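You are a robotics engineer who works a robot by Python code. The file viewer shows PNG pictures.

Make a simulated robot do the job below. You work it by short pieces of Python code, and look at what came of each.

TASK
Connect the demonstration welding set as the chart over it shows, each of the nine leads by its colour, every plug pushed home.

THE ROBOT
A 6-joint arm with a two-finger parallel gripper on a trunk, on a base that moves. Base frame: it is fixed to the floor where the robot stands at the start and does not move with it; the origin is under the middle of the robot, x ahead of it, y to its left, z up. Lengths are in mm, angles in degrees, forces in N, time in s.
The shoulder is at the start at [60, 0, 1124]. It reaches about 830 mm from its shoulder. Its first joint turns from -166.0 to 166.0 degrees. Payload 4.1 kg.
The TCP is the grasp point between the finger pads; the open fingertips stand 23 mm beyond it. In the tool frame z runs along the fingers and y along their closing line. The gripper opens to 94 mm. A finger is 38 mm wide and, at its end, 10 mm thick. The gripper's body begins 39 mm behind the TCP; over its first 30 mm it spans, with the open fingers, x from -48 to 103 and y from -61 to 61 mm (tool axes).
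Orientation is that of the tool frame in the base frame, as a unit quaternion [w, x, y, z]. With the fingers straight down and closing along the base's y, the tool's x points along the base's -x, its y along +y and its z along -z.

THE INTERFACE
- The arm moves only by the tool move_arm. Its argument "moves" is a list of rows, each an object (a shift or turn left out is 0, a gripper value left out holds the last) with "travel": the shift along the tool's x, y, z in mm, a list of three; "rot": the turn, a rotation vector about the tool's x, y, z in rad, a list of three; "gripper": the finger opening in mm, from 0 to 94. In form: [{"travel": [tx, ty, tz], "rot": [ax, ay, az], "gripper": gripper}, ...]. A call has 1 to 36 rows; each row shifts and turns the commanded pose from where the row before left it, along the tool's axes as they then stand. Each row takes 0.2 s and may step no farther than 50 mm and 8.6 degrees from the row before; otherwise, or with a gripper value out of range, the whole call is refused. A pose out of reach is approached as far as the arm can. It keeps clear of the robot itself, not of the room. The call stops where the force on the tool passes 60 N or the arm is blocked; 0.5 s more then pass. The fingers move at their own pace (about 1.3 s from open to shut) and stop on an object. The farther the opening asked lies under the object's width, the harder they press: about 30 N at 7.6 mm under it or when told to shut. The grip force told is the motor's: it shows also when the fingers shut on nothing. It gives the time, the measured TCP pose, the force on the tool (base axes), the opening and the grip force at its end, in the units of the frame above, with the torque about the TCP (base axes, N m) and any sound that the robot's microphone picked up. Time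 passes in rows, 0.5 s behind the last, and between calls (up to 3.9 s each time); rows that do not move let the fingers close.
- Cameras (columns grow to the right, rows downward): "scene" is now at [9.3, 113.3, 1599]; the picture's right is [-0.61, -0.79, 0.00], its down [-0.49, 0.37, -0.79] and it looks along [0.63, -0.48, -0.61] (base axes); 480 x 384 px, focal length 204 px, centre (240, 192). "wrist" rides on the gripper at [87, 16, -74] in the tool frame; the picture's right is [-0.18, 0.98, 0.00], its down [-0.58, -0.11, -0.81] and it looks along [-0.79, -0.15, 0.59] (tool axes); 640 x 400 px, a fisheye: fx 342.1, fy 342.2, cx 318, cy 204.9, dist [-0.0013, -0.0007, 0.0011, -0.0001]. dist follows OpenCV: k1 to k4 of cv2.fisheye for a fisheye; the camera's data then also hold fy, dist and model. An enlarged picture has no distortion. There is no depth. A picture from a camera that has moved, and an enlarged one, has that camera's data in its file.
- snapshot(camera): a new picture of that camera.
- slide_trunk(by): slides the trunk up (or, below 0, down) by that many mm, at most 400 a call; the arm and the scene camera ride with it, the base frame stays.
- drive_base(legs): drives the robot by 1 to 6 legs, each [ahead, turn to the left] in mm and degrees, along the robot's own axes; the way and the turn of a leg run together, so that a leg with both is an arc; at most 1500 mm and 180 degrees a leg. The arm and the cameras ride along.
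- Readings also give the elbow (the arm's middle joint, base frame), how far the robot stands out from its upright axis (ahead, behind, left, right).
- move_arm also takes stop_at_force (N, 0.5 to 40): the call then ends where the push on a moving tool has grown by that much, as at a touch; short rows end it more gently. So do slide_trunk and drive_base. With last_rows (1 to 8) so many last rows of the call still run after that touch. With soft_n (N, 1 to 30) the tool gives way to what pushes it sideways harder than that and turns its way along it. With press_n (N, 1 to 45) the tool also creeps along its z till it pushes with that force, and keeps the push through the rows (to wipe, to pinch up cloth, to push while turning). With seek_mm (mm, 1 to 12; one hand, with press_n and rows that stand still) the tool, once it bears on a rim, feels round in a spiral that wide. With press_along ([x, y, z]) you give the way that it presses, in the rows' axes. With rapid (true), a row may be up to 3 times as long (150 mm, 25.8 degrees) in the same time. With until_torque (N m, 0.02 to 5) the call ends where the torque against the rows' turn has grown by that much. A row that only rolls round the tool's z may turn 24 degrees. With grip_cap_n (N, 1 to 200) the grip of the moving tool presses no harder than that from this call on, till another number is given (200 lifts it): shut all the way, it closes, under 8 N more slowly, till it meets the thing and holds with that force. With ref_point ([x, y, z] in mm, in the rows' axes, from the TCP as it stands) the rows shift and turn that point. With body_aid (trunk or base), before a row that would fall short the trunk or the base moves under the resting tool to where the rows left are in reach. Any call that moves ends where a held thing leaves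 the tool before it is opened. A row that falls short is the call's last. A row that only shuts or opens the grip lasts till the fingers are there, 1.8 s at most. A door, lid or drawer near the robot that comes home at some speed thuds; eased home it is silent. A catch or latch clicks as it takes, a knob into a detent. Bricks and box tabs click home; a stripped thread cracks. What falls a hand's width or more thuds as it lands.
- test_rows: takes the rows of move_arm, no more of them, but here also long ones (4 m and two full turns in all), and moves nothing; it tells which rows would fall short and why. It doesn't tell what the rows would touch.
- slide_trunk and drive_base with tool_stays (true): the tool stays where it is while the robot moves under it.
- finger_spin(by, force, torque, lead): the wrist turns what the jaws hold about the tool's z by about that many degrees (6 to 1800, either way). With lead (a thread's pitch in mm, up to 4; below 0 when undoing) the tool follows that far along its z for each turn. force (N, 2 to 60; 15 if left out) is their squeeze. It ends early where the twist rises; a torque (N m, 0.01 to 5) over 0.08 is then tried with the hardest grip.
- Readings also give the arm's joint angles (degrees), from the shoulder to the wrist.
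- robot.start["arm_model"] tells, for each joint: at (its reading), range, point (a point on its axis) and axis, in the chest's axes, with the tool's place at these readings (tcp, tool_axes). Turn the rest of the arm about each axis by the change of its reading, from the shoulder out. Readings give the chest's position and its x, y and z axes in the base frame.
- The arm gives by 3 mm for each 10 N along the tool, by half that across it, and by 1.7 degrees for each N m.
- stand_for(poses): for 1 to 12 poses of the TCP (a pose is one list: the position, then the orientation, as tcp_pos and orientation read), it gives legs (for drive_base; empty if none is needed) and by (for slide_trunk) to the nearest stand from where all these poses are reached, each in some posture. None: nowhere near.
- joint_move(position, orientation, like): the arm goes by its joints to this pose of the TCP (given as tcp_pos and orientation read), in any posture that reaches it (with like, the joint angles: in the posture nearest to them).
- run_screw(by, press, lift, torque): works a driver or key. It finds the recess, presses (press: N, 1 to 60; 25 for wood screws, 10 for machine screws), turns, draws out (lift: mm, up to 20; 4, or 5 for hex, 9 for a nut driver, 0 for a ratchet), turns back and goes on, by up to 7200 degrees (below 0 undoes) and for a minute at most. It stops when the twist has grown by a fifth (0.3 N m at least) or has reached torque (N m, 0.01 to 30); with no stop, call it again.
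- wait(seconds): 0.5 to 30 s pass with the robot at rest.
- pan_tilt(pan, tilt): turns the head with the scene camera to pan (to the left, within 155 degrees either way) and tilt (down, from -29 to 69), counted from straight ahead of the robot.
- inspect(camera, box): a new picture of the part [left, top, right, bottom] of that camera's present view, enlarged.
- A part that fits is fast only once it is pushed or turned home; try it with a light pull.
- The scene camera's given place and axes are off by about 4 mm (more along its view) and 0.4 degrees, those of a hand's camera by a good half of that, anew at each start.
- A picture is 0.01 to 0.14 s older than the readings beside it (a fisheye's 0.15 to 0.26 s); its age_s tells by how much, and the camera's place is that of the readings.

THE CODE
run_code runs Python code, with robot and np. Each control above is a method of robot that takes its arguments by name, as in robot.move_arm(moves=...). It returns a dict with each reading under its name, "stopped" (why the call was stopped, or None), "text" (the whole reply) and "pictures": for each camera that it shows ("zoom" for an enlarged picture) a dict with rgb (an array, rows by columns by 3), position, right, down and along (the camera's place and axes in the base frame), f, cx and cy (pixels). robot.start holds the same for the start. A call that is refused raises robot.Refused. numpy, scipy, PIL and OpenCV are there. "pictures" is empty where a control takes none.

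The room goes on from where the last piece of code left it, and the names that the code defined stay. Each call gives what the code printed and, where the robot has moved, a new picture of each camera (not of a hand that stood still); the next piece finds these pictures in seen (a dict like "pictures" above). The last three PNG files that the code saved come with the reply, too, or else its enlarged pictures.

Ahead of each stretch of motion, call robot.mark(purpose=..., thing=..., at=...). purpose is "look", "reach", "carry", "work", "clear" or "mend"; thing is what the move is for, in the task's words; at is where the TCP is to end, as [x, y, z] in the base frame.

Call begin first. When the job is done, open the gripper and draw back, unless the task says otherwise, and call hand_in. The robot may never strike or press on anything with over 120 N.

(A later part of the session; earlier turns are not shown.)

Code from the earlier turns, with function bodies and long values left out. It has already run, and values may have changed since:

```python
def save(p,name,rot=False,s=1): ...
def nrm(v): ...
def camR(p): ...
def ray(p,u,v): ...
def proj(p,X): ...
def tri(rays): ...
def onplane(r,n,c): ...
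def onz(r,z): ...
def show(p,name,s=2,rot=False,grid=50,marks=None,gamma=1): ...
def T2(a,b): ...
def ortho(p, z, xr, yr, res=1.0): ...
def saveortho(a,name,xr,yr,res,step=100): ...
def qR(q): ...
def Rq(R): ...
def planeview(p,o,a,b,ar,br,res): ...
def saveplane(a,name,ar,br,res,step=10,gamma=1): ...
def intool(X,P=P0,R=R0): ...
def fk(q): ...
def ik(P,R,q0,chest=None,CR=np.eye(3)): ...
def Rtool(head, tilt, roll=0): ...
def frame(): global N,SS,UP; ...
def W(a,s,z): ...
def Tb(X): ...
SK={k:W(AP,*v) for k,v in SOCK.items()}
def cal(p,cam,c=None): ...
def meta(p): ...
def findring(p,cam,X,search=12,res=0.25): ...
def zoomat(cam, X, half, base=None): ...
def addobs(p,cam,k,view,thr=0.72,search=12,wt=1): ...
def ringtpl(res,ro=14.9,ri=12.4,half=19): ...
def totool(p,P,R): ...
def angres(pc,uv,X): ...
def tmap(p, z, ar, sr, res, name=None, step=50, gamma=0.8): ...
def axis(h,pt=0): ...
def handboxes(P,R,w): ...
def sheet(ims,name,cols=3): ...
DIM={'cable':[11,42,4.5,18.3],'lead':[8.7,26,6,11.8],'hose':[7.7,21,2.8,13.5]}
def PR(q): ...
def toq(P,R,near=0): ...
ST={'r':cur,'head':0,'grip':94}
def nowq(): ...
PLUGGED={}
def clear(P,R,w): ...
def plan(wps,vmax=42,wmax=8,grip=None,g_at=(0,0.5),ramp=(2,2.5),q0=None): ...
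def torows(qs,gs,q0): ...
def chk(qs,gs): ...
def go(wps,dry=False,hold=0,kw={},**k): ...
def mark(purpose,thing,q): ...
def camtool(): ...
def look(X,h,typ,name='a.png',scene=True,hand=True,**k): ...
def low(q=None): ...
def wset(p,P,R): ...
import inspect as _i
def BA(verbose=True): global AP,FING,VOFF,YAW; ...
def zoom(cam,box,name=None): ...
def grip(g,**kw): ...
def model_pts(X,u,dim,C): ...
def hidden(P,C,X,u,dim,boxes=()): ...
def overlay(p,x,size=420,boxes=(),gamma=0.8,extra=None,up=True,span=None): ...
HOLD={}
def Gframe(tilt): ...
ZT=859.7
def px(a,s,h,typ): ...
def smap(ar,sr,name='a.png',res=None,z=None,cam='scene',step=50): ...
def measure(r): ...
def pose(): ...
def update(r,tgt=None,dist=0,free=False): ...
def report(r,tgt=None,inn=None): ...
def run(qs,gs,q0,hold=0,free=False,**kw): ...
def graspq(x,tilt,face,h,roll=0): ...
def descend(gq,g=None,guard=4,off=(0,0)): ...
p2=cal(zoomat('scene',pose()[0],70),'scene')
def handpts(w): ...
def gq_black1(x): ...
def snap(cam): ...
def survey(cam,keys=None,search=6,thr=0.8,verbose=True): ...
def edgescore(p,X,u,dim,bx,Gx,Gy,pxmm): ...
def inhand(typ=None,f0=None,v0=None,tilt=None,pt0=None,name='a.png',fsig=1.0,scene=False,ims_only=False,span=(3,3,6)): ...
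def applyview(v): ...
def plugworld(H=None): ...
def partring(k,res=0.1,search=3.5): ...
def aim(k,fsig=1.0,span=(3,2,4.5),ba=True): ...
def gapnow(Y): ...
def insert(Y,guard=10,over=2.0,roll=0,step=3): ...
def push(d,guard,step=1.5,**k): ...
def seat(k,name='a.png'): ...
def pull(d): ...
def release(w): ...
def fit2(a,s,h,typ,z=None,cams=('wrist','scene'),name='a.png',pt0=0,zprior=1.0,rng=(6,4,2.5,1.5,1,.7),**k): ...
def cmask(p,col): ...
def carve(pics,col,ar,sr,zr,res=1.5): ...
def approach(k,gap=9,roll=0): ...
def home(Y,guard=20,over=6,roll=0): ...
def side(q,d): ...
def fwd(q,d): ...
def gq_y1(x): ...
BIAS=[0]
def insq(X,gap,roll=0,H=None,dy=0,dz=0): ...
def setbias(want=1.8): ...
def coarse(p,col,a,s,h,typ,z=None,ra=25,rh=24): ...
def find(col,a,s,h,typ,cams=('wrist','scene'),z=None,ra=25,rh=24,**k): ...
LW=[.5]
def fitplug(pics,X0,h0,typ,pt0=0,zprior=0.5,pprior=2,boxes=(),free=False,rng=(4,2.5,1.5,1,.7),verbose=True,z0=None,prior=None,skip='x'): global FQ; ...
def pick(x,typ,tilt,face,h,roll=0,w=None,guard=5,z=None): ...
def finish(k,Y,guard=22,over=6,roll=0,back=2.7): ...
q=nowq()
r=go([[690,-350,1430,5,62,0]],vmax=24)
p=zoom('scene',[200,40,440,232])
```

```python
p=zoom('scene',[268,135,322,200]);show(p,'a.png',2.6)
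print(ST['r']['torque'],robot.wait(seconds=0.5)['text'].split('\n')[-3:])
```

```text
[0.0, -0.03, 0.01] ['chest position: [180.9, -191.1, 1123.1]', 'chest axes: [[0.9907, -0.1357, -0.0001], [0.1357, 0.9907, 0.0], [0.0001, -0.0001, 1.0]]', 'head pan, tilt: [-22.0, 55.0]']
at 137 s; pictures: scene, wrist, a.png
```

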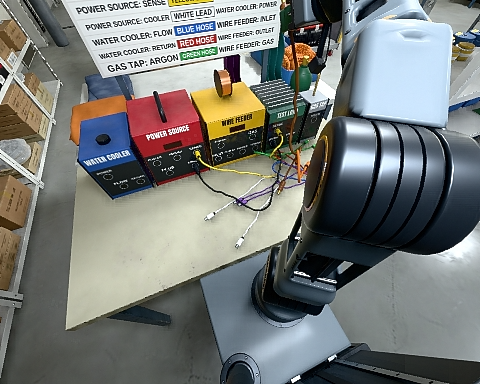

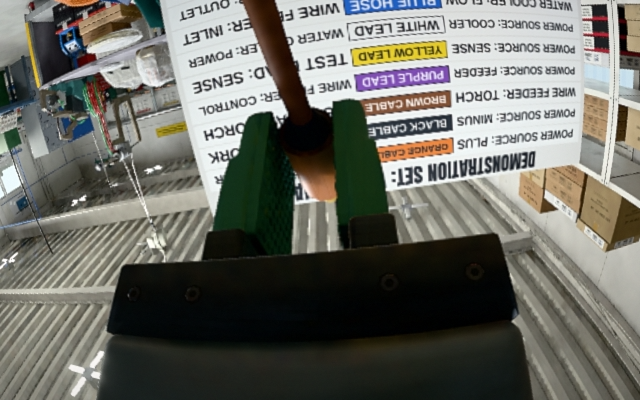

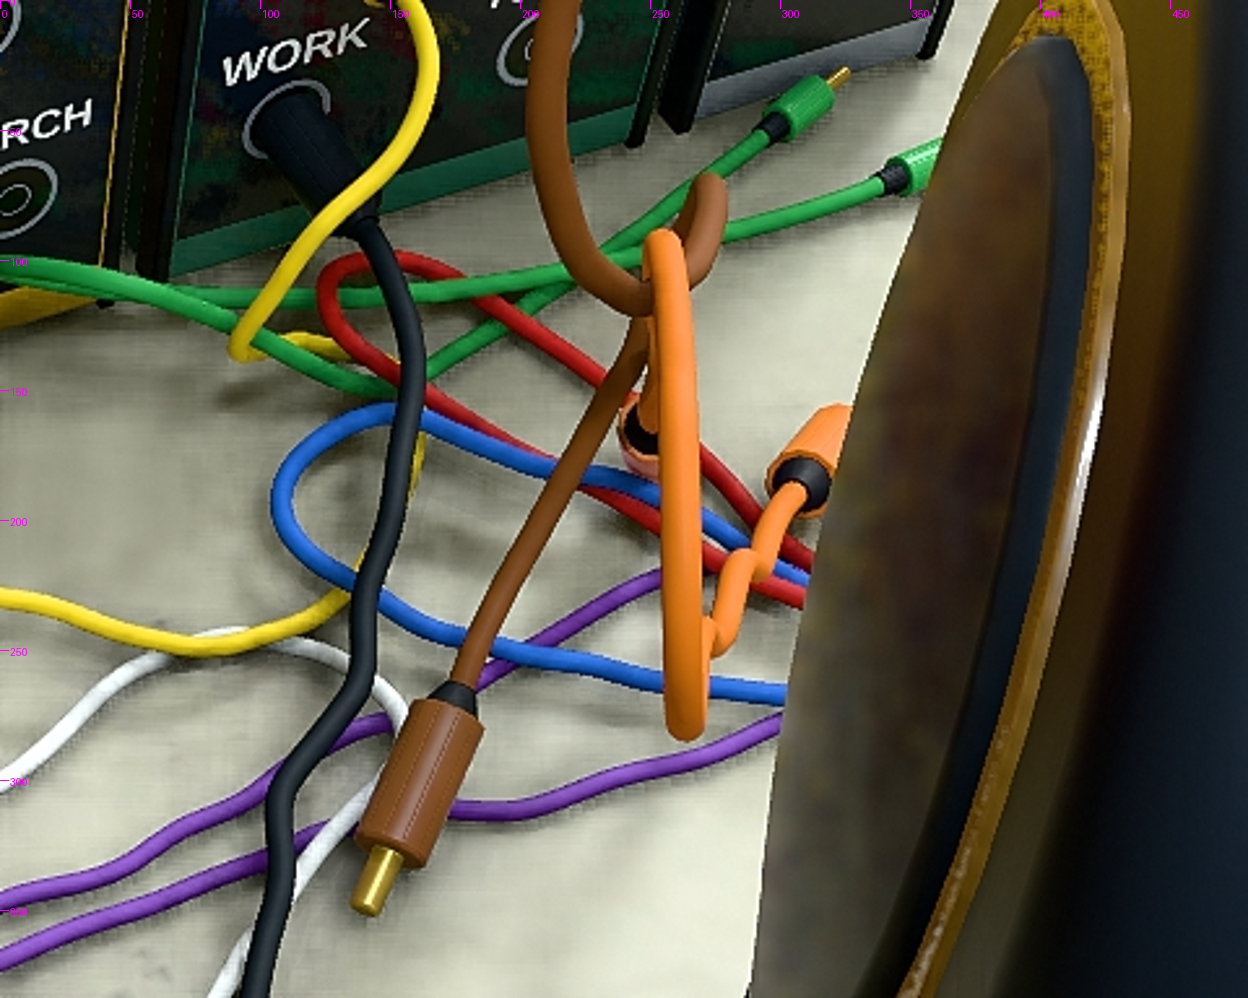

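```python
q=nowq();mark('mend','orange cable caught on the brown cable',q)
up=np.array([0,0,1,0,0,0.])
qs=[q+up*h for h in (70,70,-10,-10,80,80,0,0,70,70,40)]
r=run(qs,[0]*len(qs),q,rapid=True)
r=robot.wait(seconds=1.0)
p=zoom('scene',[250,110,340,210]);show(p,'a.png',2.2)
inhand(span=(2,3,9),fsig=1,name='b.png')
```

```text
t 139.3 q [ 689.5 -349.2 1469.5    5.1   62.    -0.1] meas-tgt [-0.5  2.3 -1. ] ang [-0.1 -0.1 -0. ] F [-0.6 -0.6 -0.8] w 20.3 gf 30.5 
in hand: face f 37.89 y -0.08 v -23.34 pitch -2.3 score 0.76
at 141 s; pictures: scene, wrist, a.png, b.png
```

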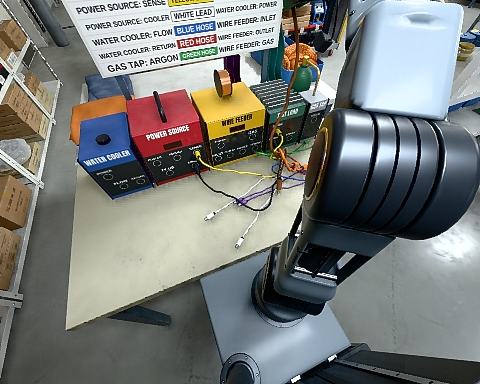

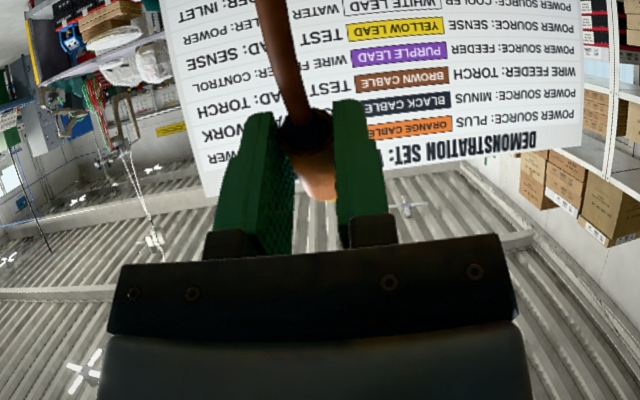

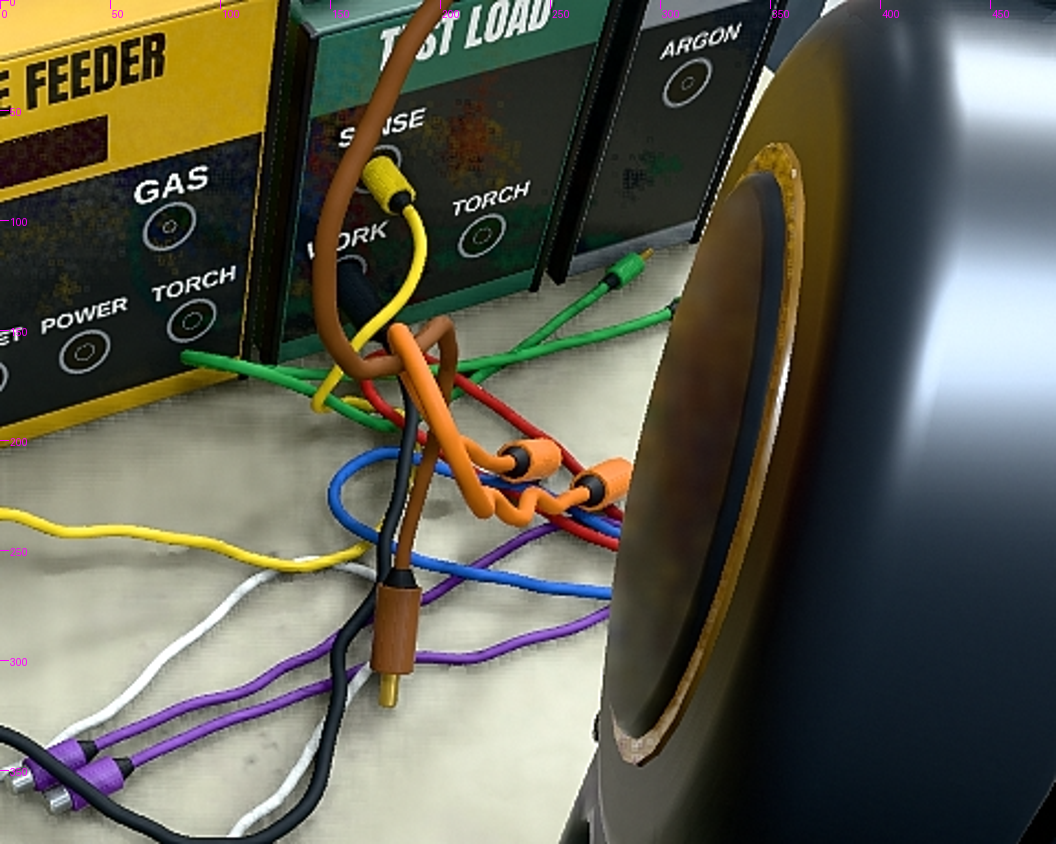

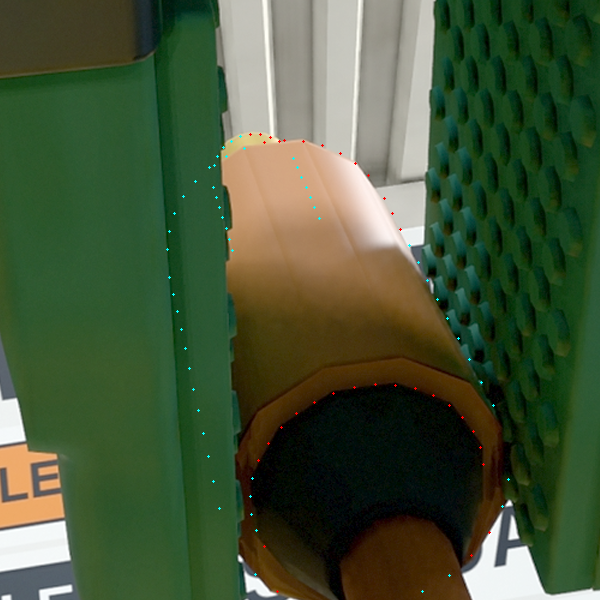

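```python
print(nowq())
print(HOLD)
r=robot.snapshot(camera='scene'); p=r['pictures']['scene']
show(p,'s1.png',scale=2)
r=robot.snapshot(camera='wrist'); p2=r['pictures']['wrist']
show(p2,'w1.png',scale=1.5)
import inspect as _i
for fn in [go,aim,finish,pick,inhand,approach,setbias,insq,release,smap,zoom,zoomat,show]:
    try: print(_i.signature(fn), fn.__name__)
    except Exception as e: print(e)
```

```text
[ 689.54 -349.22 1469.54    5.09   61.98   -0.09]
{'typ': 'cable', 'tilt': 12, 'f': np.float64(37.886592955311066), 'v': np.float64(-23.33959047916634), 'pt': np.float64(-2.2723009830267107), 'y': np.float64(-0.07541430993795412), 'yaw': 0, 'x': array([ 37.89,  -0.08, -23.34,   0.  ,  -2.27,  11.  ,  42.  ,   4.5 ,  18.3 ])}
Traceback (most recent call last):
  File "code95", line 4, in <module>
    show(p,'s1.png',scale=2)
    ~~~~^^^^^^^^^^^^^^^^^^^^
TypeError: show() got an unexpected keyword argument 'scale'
at 141 s; pictures: none, as the robot has not moved
```

```python
p=snap('scene'); show(p,'s1.png',s=2.4)
p2=snap('wrist'); show(p2,'w1.png',s=1.7)
pz=zoom('scene',[170,60,400,260]); show(pz,'z1.png',s=1100/pz['rgb'].shape[1],grid=0)
```

```text
at 141 s; pictures: s1.png, w1.png, z1.png
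```

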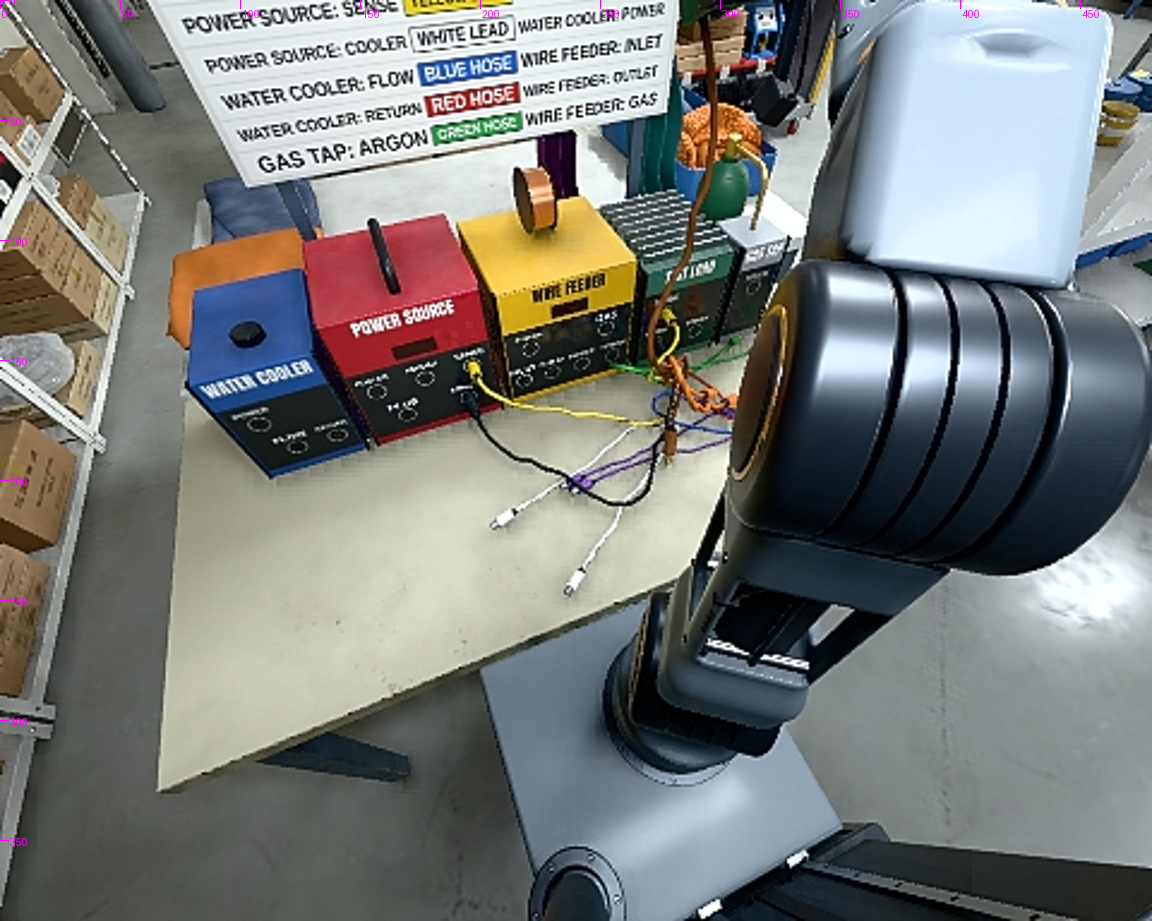

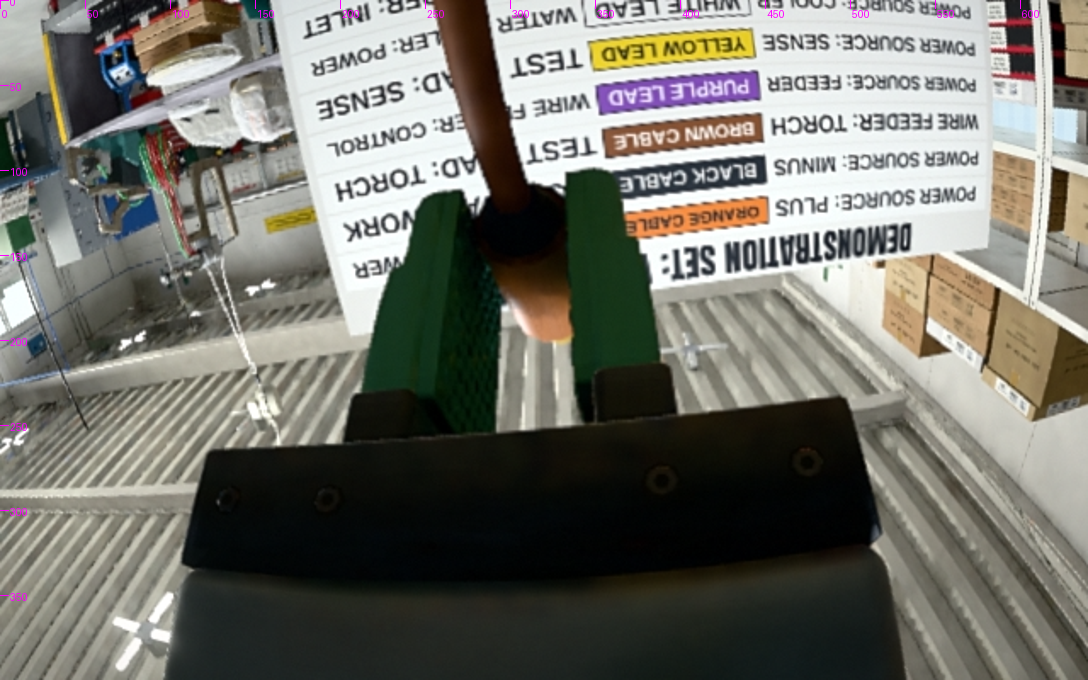

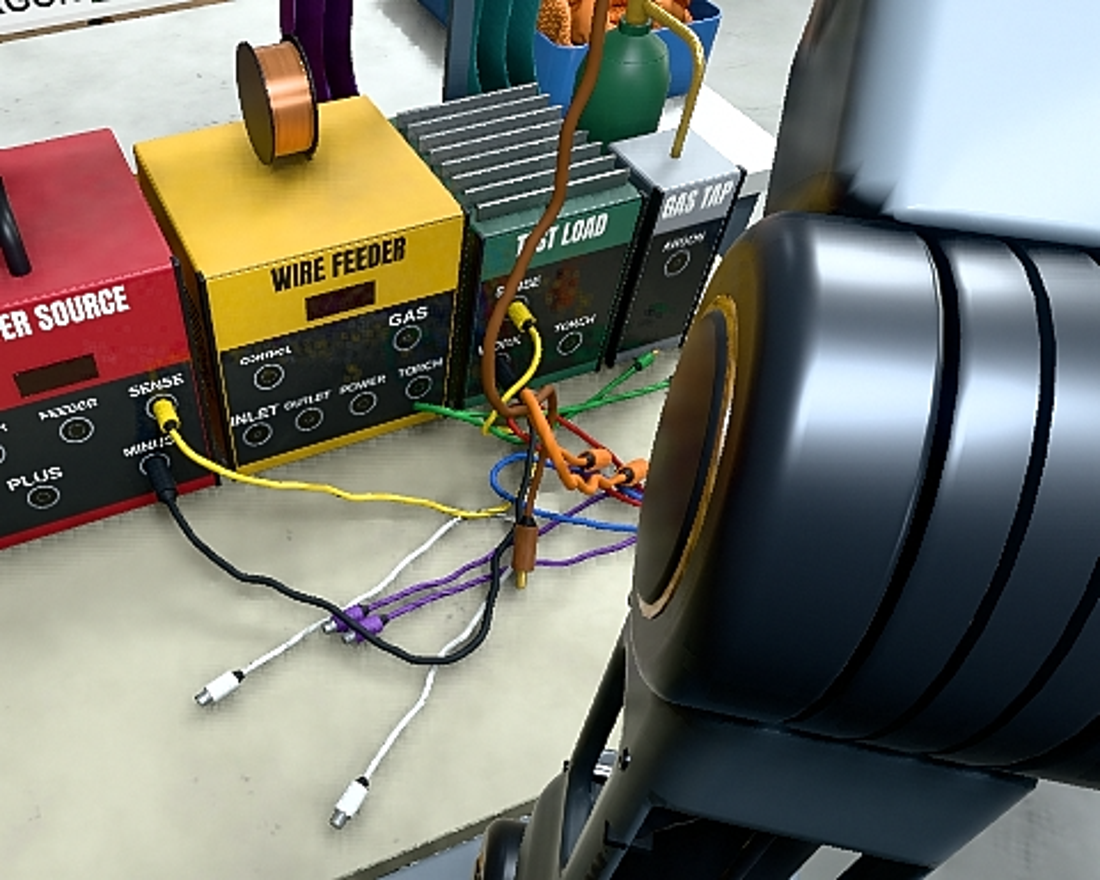

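```python
pz=zoom('scene',[255,125,315,200]); show(pz,'z1.png',s=1100/pz['rgb'].shape[0],grid=0,gamma=.8)
print(pz['rgb'].shape)
b=cal(snap('scene'),'scene');print(Tb(b['position']))
print(ST['r']['text'])
```

```text
(384, 480, 3)
[ 212.98  -28.99 1571.8 ]
clock: 139.3
tcp_pos: [638.0, -435.4, 1469.1]
orientation: [0.515, 0.019, 0.857, -0.013]
ft_force: [-0.7, -0.5, -0.8]
torque: [0.02, -0.02, 0.0]
width: 20.3
finger_force: 30.5
joint angles: [35.9, -3.9, 0.0, 80.1, 43.3, 57.6, -49.2]
elbow: [250.3, -210.1, 1436.9]
joints allow a turn about the tool's z of: [220.0, -120.0]
trunk travel left (down, up): [-554.0, 36.0]
robot x, y, heading: [181.8, -191.9, -8.1]
stands out: [517.0, 255.0, 271.0, 268.0]
chest position: [180.9, -191.0, 1123.1]
chest axes: [[0.9907, -0.1357, -0.0001], [0.1357, 0.9907, 0.0], [0.0001, 0.0, 1.0]]
head pan, tilt: [-22.0, 55.0]
at 141 s; pictures: z1.png
```

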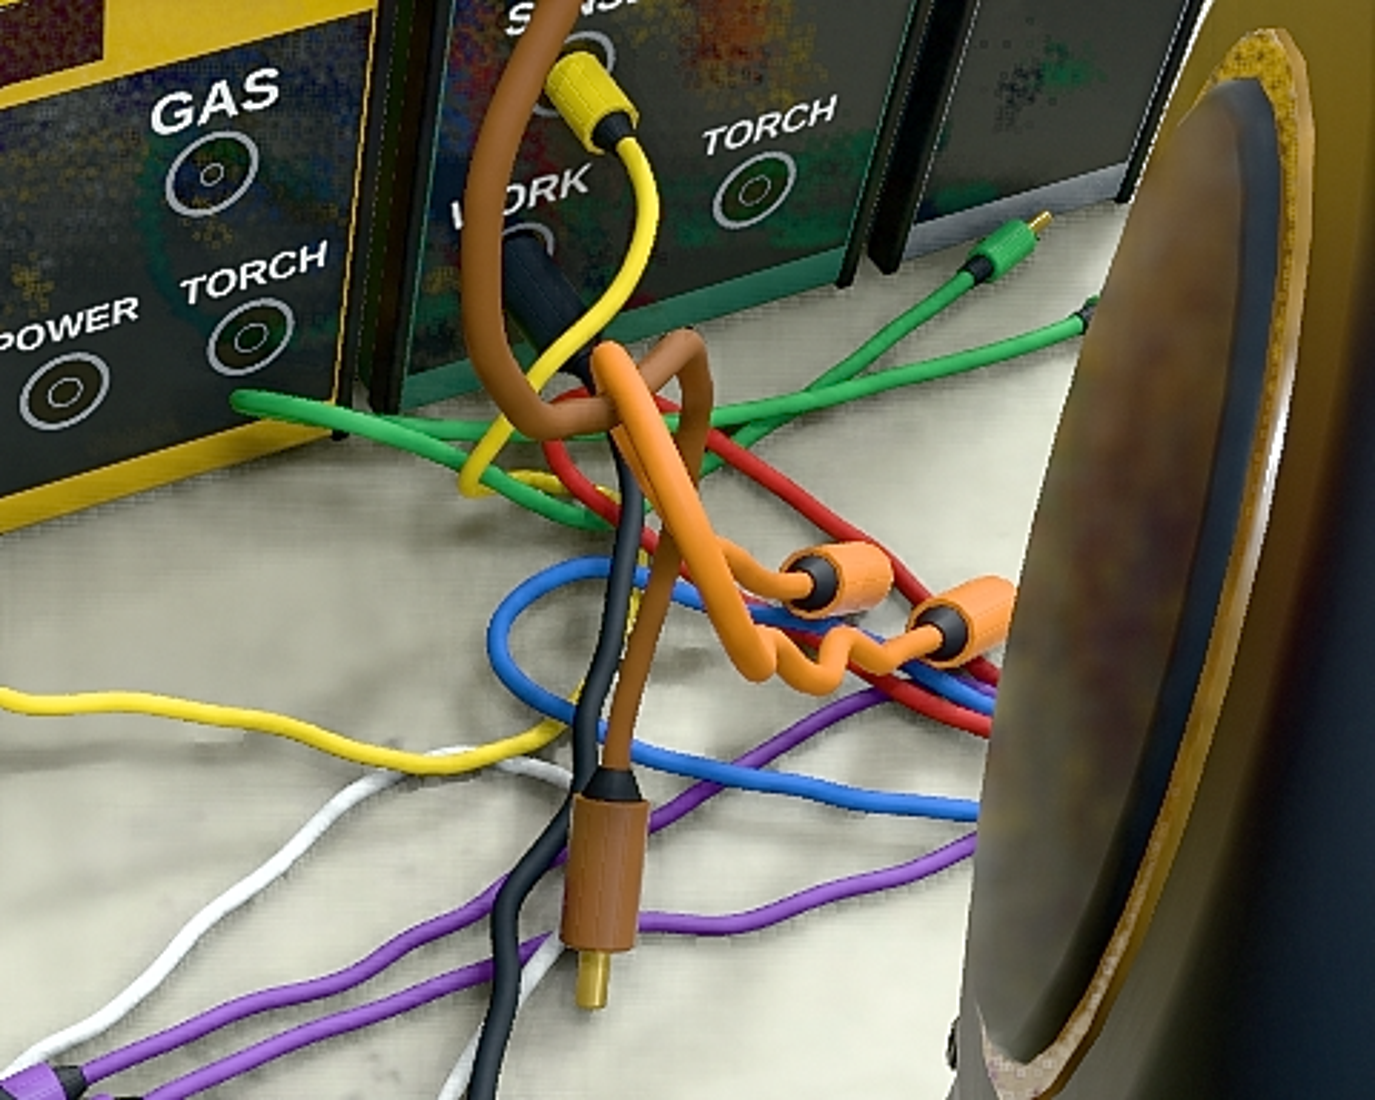

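```python
pz=zoom('scene',[272,146,297,172]); show(pz,'z1.png',s=1000/pz['rgb'].shape[0],grid=0,gamma=.9)
```

```text
at 141 s; pictures: z1.png
```

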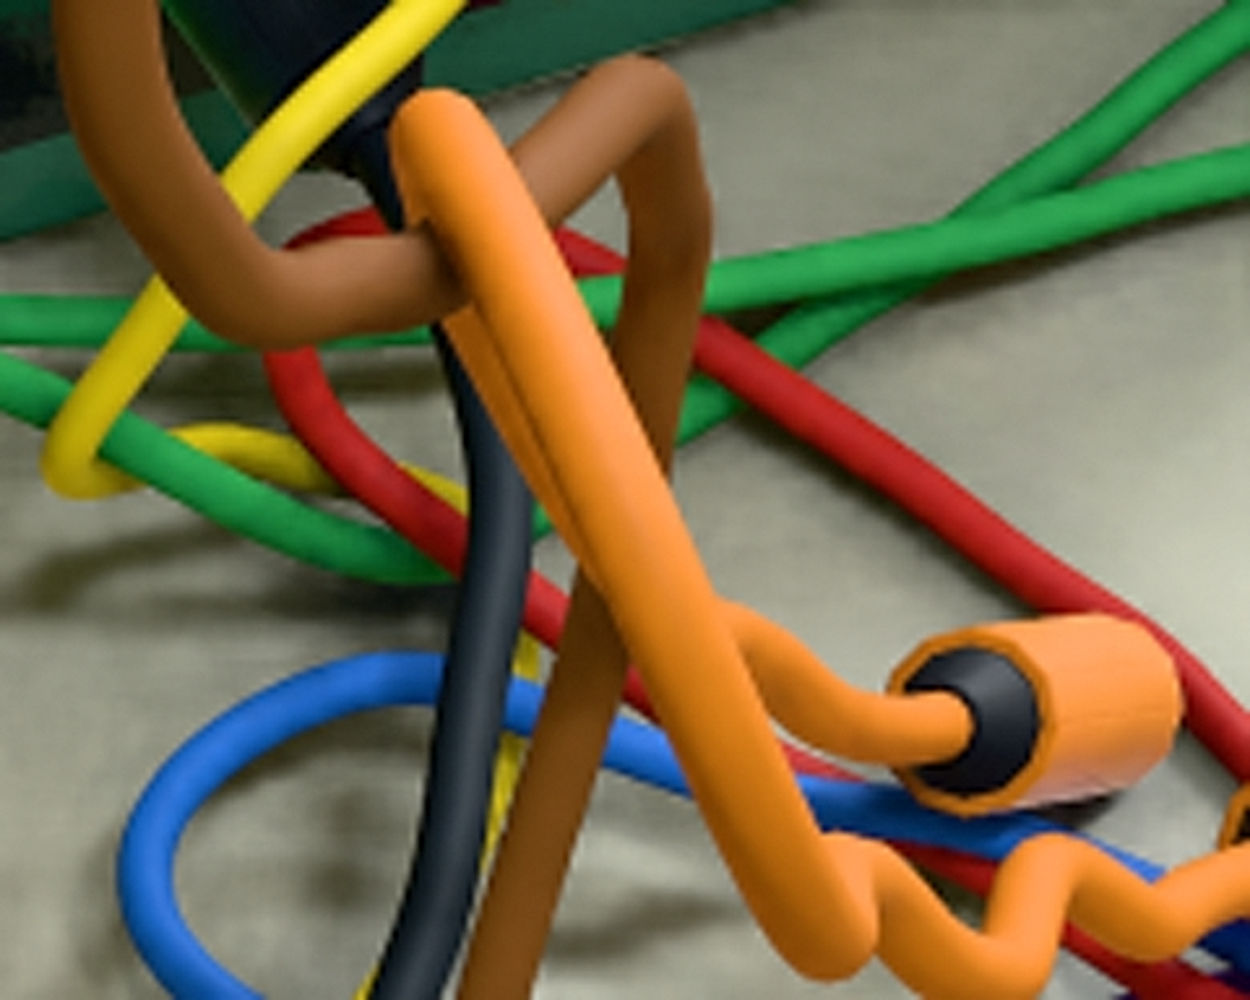

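```python
BIAS[0]=0
so=insq(SK['f_torch'],DIM['cable'][3]+13);print(so, insq(SK['t_torch'],DIM['cable'][3]+13))
mark('carry','brown cable',so)
r=go([np.array([665,-335,1380,5,52,0.]),np.array([665,-335,1260,4,38,0.])],vmax=30)
pz=zoom('scene',[200,90,340,230]); show(pz,'z1.png',s=1100/pz['rgb'].shape[1],grid=0)
```

```text
[ 781.08 -363.55  939.14   -0.     14.27    0.  ] [ 781.   -546.59  939.17   -0.     14.27    0.  ]
rows 10 min panel gap 999.0 table gap 370.5 ik err 0.0 
 j min [ 31. -10.   0.  82.  28.  49. -51.] max [ 36.  -5.   0. 108.  43.  58. -49.] end [ 31.  -6.   0. 108.  28.  49. -49.]
t 142.9 q [ 665.4 -335.3 1259.9    4.1   38.     0.1] meas-tgt [ 0.9 -0.7 -0.1] ang [ 0.1 -0.   0.1] F [-0.7 -0.3 -2.3] w 20.3 gf 29.7
at 143 s; pictures: scene, wrist, z1.png
```

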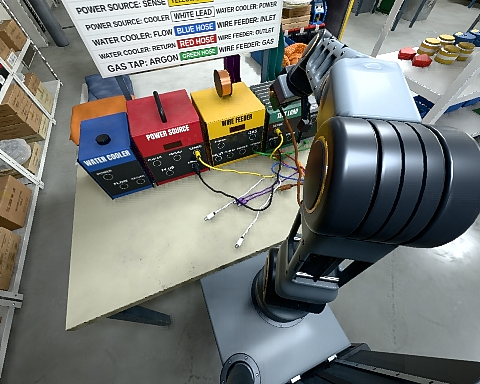

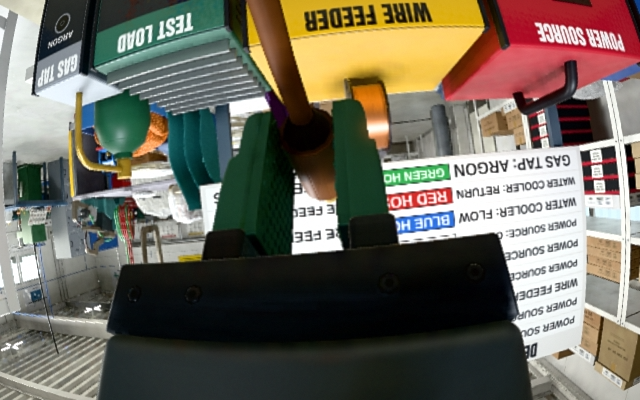

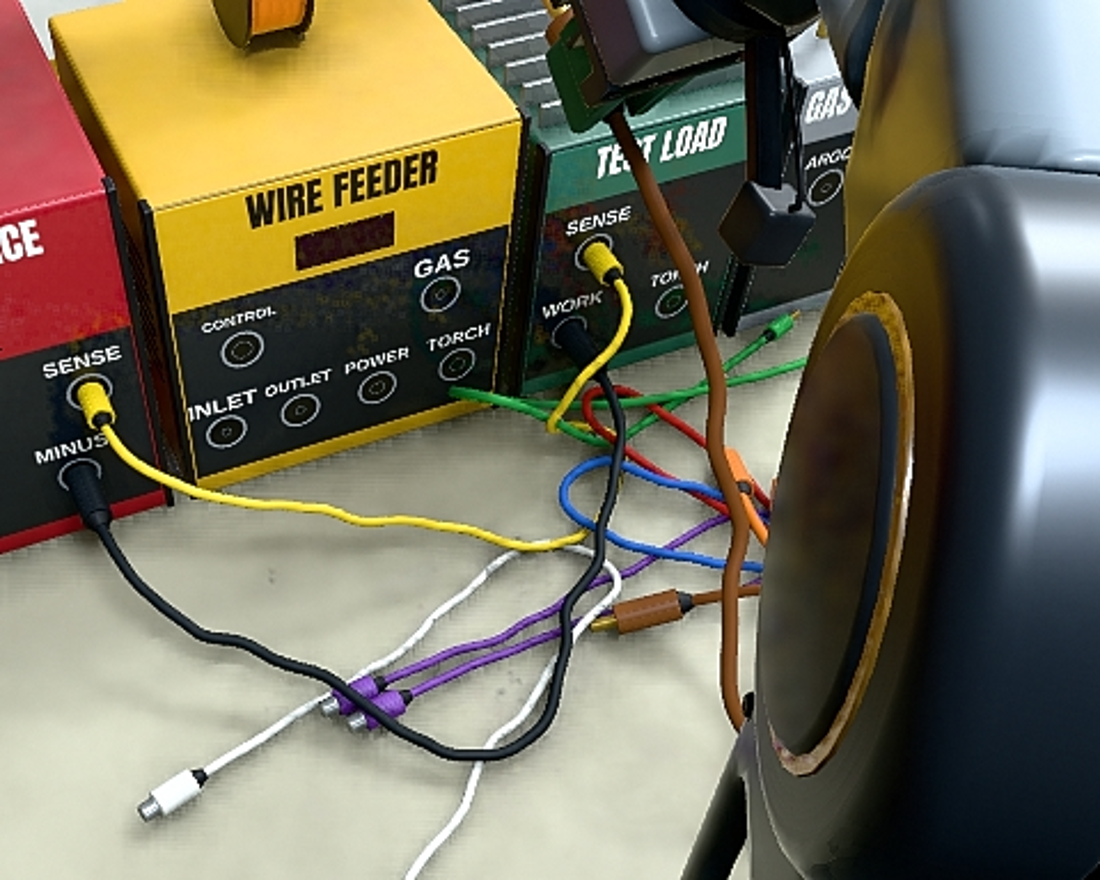

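```python
r=go([so+[-55,10,130,0,8,0],so+[-12,0,22,0,0,0],so],vmax=36)
Y=aim('f_torch',span=(2,3,9))
pz=zoom('scene',[200,90,340,230]); show(pz,'z1.png',s=1100/pz['rgb'].shape[1],grid=0)
```

```text
rows 12 min panel gap 35.6 table gap 52.5 ik err 0.0 
 j min [ 22.  -5.   0.  89.  10.  33. -48.] max [ 31.  45.   0. 110.  28.  48. -30.] end [ 22.  45.   0.  89.  10.  33. -30.]
t 145.8 q [ 780.8 -364.1  939.4    0.    14.2   -0.1] meas-tgt [-0.5 -1.1  0.5] ang [ 0.  -0.1 -0.1] F [-0.3  0.6 -0.5] w 20.3 gf 30.0 
wrist {'f_inlet': (0.95, [-0.6, 0.8]), 'f_outlet': (0.95, [-0.2, 0.6]), 'f_power': (0.95, [0.2, 0.6]), 'f_control': (0.93, [-0.5, 0.1]), 't_torch': (0.94, [1.9, 0.3]), 'g_argon': (0.94, [2.5, -0.2])}
in hand: face f 37.95 y -0.06 v -23.30 pitch -2.1 score 0.83
ring fit 0.86 shift (right,down,scale) [ 0.11 -0.05  1.  ] | tip - hole (a,s,z) [-14.39  -0.96   0.24] axis [0.  0.1] AP 851.2
at 147 s; pictures: scene, wrist, a.png, z1.png
```

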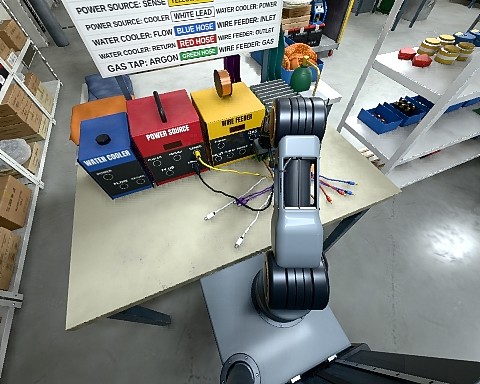

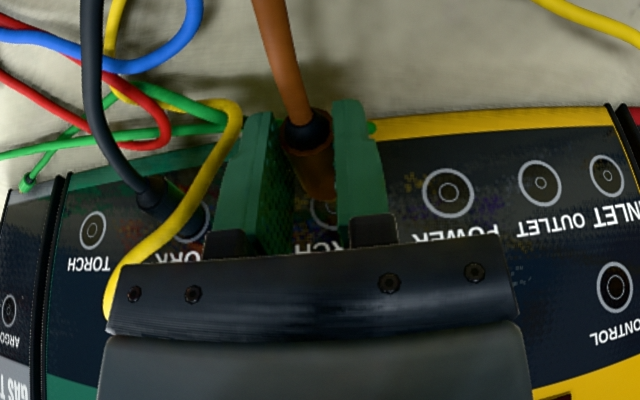

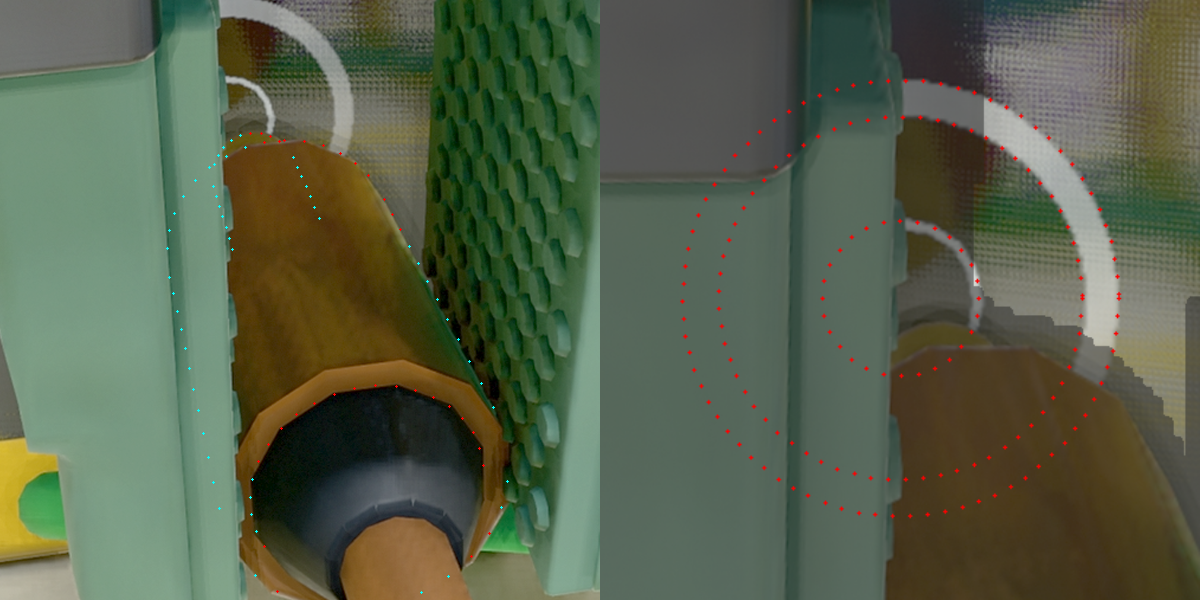

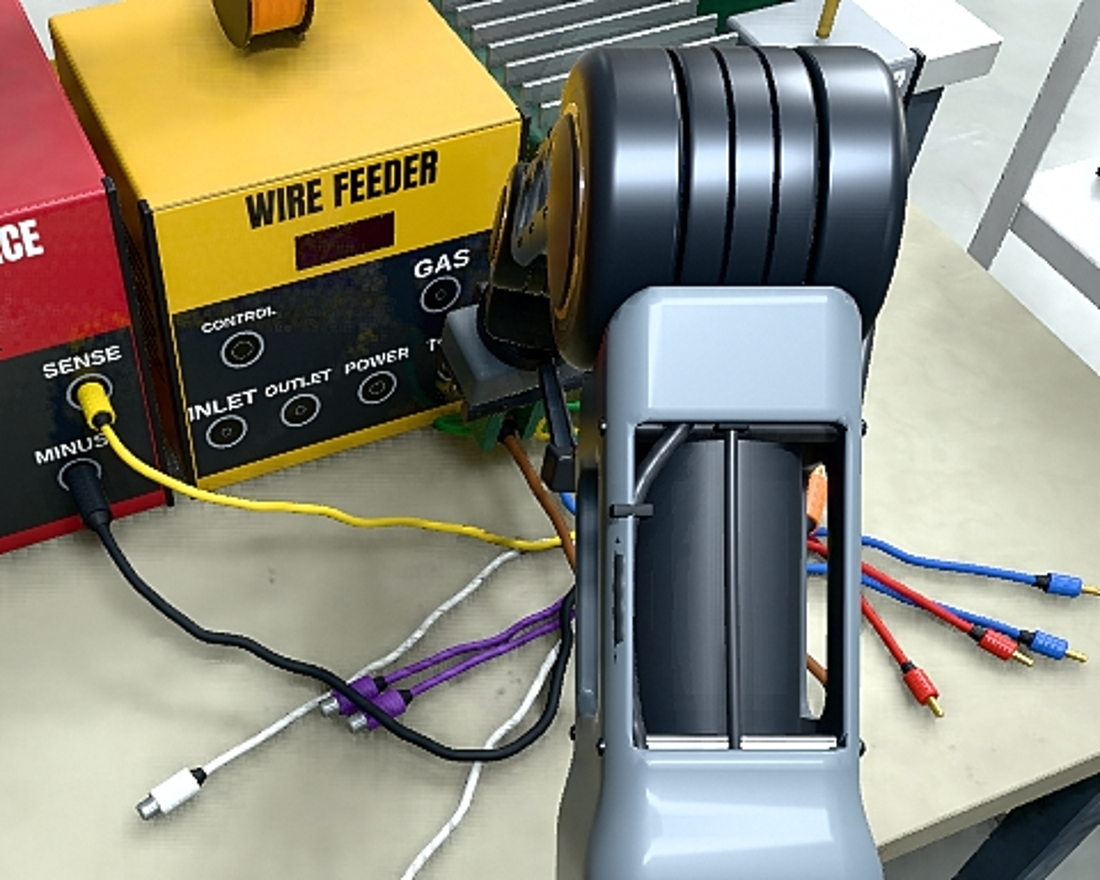

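```python
setbias()
mark('work','brown cable',insq(Y,0))
ok=finish('f_torch',Y,guard=22,over=6);print(ok,PLUGGED)
```

```text
bias 0.0 hand to panel at home 4.1
t 149.5 q [ 812.7 -364.   939.9    0.1   13.4    0. ] meas-tgt [0. 0. 0.] ang [ 0.1 -0.6  0. ] F [-17.3  -0.1   1.7] w 20.3 gf 30.4 
    heard: snap
gap [-0.04  0.17 -0.16] torque [0.02, 0.23, -0.01]
t 150.6 q [ 811.5 -364.2  939.3   -0.1   14.2    0.1] meas-tgt [0. 0. 0.] ang [-0.2  0.8  0. ] F [ 3.7 -1.7 -1.5] w 20.3 gf 29.6 
    mean force: [3.39, -2.72, -1.29]
pull 3.7 N, moved -1.2 gap [ 0.82  0.52 -0.11]
True {'p_minus': 'cable', 't_work': 'cable', 't_sense': 'lead', 'p_sense': 'lead', 'f_torch': 'cable'}
at 151 s; pictures: scene, wrist
```

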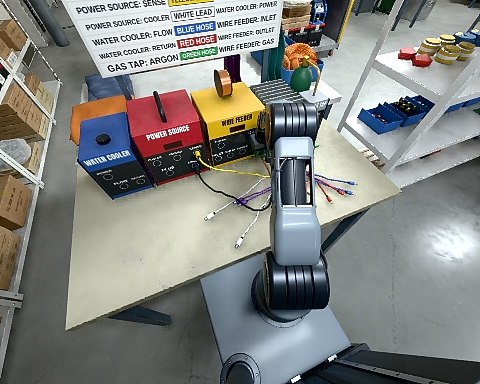

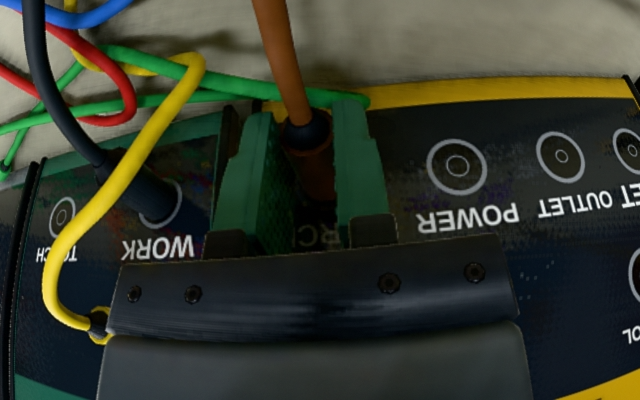

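```python
pc=cal(pz,'scene') if 'cal_done' not in pz else pz
sc=pz['rgb'].shape[1]/1100
def hit(p,u,v,z):
    d=p['along']+p['right']*(u-p['cx'])/p['f']+p['down']*(v-p['cy'])/p['f']
    return Tb(p['position']+d*(z-p['position'][2])/d[2])
for uv in [(618,617),(680,603),(760,590),(820,490),(815,665),(925,685),(995,645),(1045,645),(1065,585)]:
    print(uv,hit(pc,uv[0]*sc,uv[1]*sc,ZT+11).round(0))
```

```text
(618, 617) [ 629. -384.  871.]
(680, 603) [ 623. -429.  871.]
(760, 590) [ 611. -486.  871.]
(820, 490) [ 674. -576.  871.]
(815, 665) [ 544. -485.  871.]
(925, 685) [ 503. -542.  871.]
(995, 645) [ 512. -605.  871.]
(1045, 645) [ 499. -636.  871.]
(1065, 585) [ 535. -682.  871.]
at 151 s; pictures: none, as the robot has not moved
```

```python
q=nowq()
xb=px(629,-384,82,'cable');gq=graspq(xb,18,35,8)
print(gq)
mark('clear','brown cable',q+[-14,0,40,0,0,0])
release(38)
mark('reach','brown cable',gq)
r=go([q+[-14,0,40,0,0,0],np.array([740,-375,1020,25,16,0.]),gq+[10,0,115,-8,0,0],gq+[0,0,75,0,0,0]],grip=42)
```

```text
[ 624.13 -418.66  890.23   82.     18.      0.  ]
t 151.6 q [ 811.  -364.4  940.1   -0.2   14.3    0.1] meas-tgt [0. 0. 0.] ang [-0.1  0.1  0.1] F [ 0.  -0.1  0.5] w 38.5 gf 0.0 
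rows 14 min panel gap 8.6 table gap 65.2 ik err 0.0 
 j min [  21.   31.    0.   81.    8.   38. -135.] max [ 41.  48.   0. 101.  22.  57. -27.] end [  41.   36.    0.  101.   19.   54. -135.]
t 154.8 q [ 623.9 -418.5  965.    82.2   18.     0.1] meas-tgt [-0.3  0.3 -0.3] ang [ 0.2 -0.   0.1] F [ 0.3 -0.5  0. ] w 42.4 gf 0.0
at 155 s; pictures: scene, wrist
```

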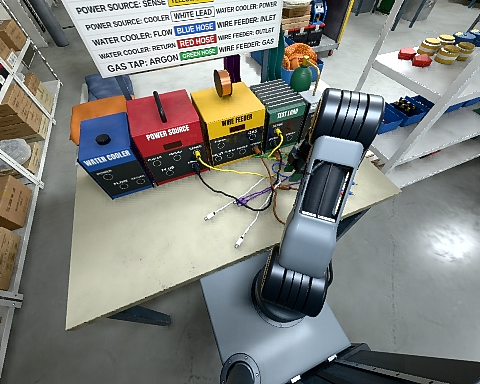

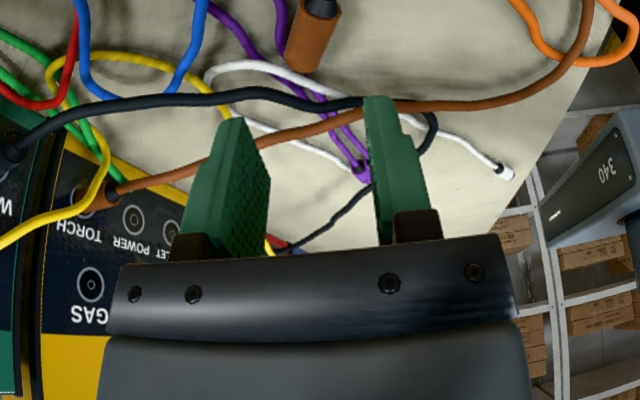

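```python
pz=zoom('scene',[245,150,335,240]); show(pz,'z1.png',s=1100/pz['rgb'].shape[1],grid=0)
LW[0]=.2
x=find('brown',628,-390,82,'cable',cams=('wrist','scene'))
print(x)
```

```text
coarse 641.2 -376.0 58 face [ 641.78 -373.93  870.95] head(table) 60.6 pitch 1.3  n 82 med 0.10
[ 586.97 -455.16  870.95   53.01    1.32   11.     42.      4.5    18.3 ]
at 155 s; pictures: z1.png, a.png
```

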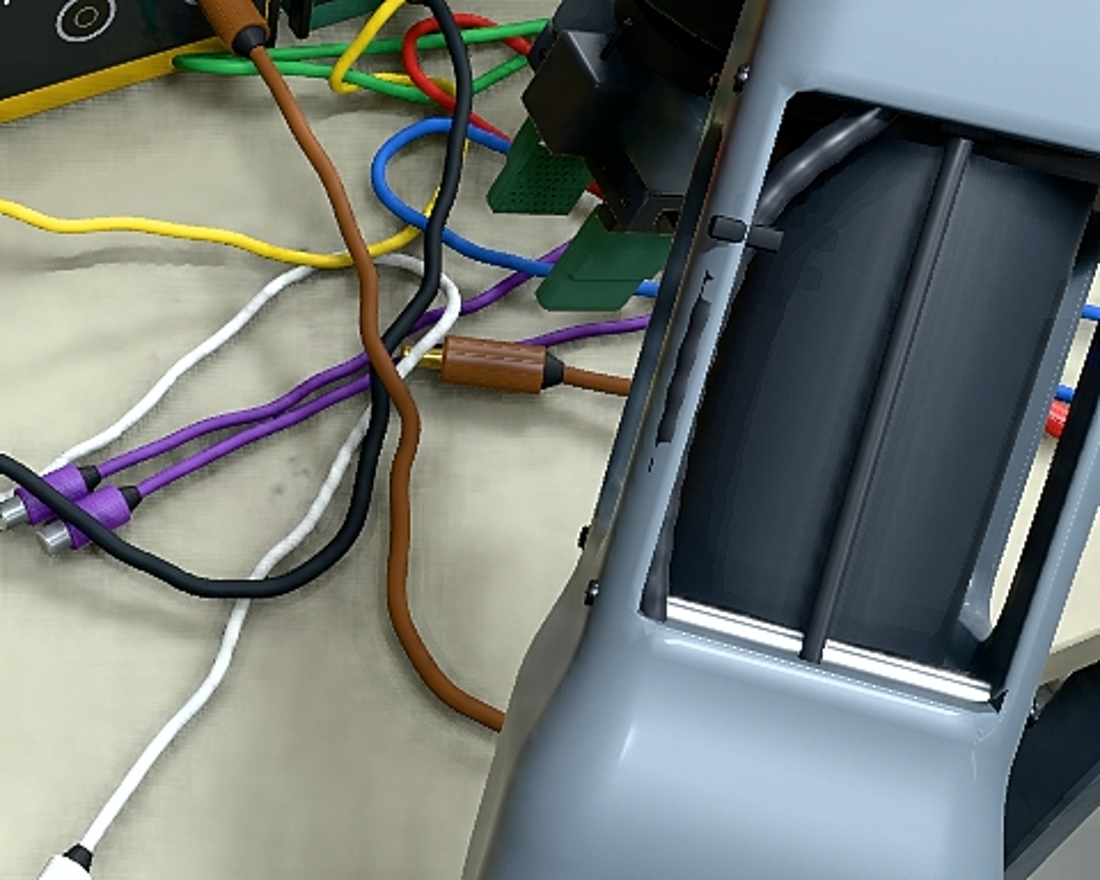

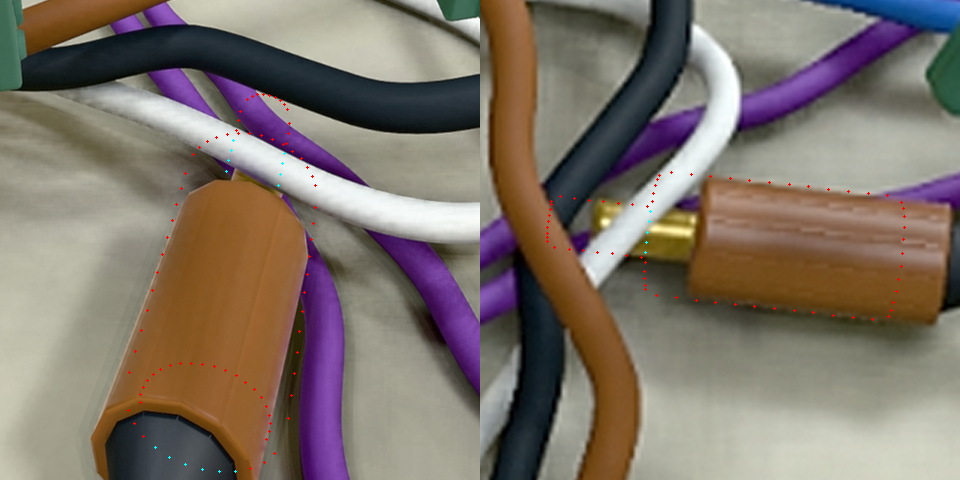

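```python
x=fit2(637.5,-381.5,60,'cable',cams=('wrist','scene'),rng=(3,2,1.5,1,.7))
pz=zoom('wrist',[440,0,640,125]); show(pz,'z1.png',s=1100/pz['rgb'].shape[1],grid=0,rot=True)
print(x)
```

```text
face [ 637.47 -381.59  869.21] head(table) 56.9 pitch -1.9  n 130 med 0.15
[ 581.7  -462.18  869.21   49.37   -1.91   10.99   42.      4.5    18.3 ]
at 155 s; pictures: a.png, z1.png
```

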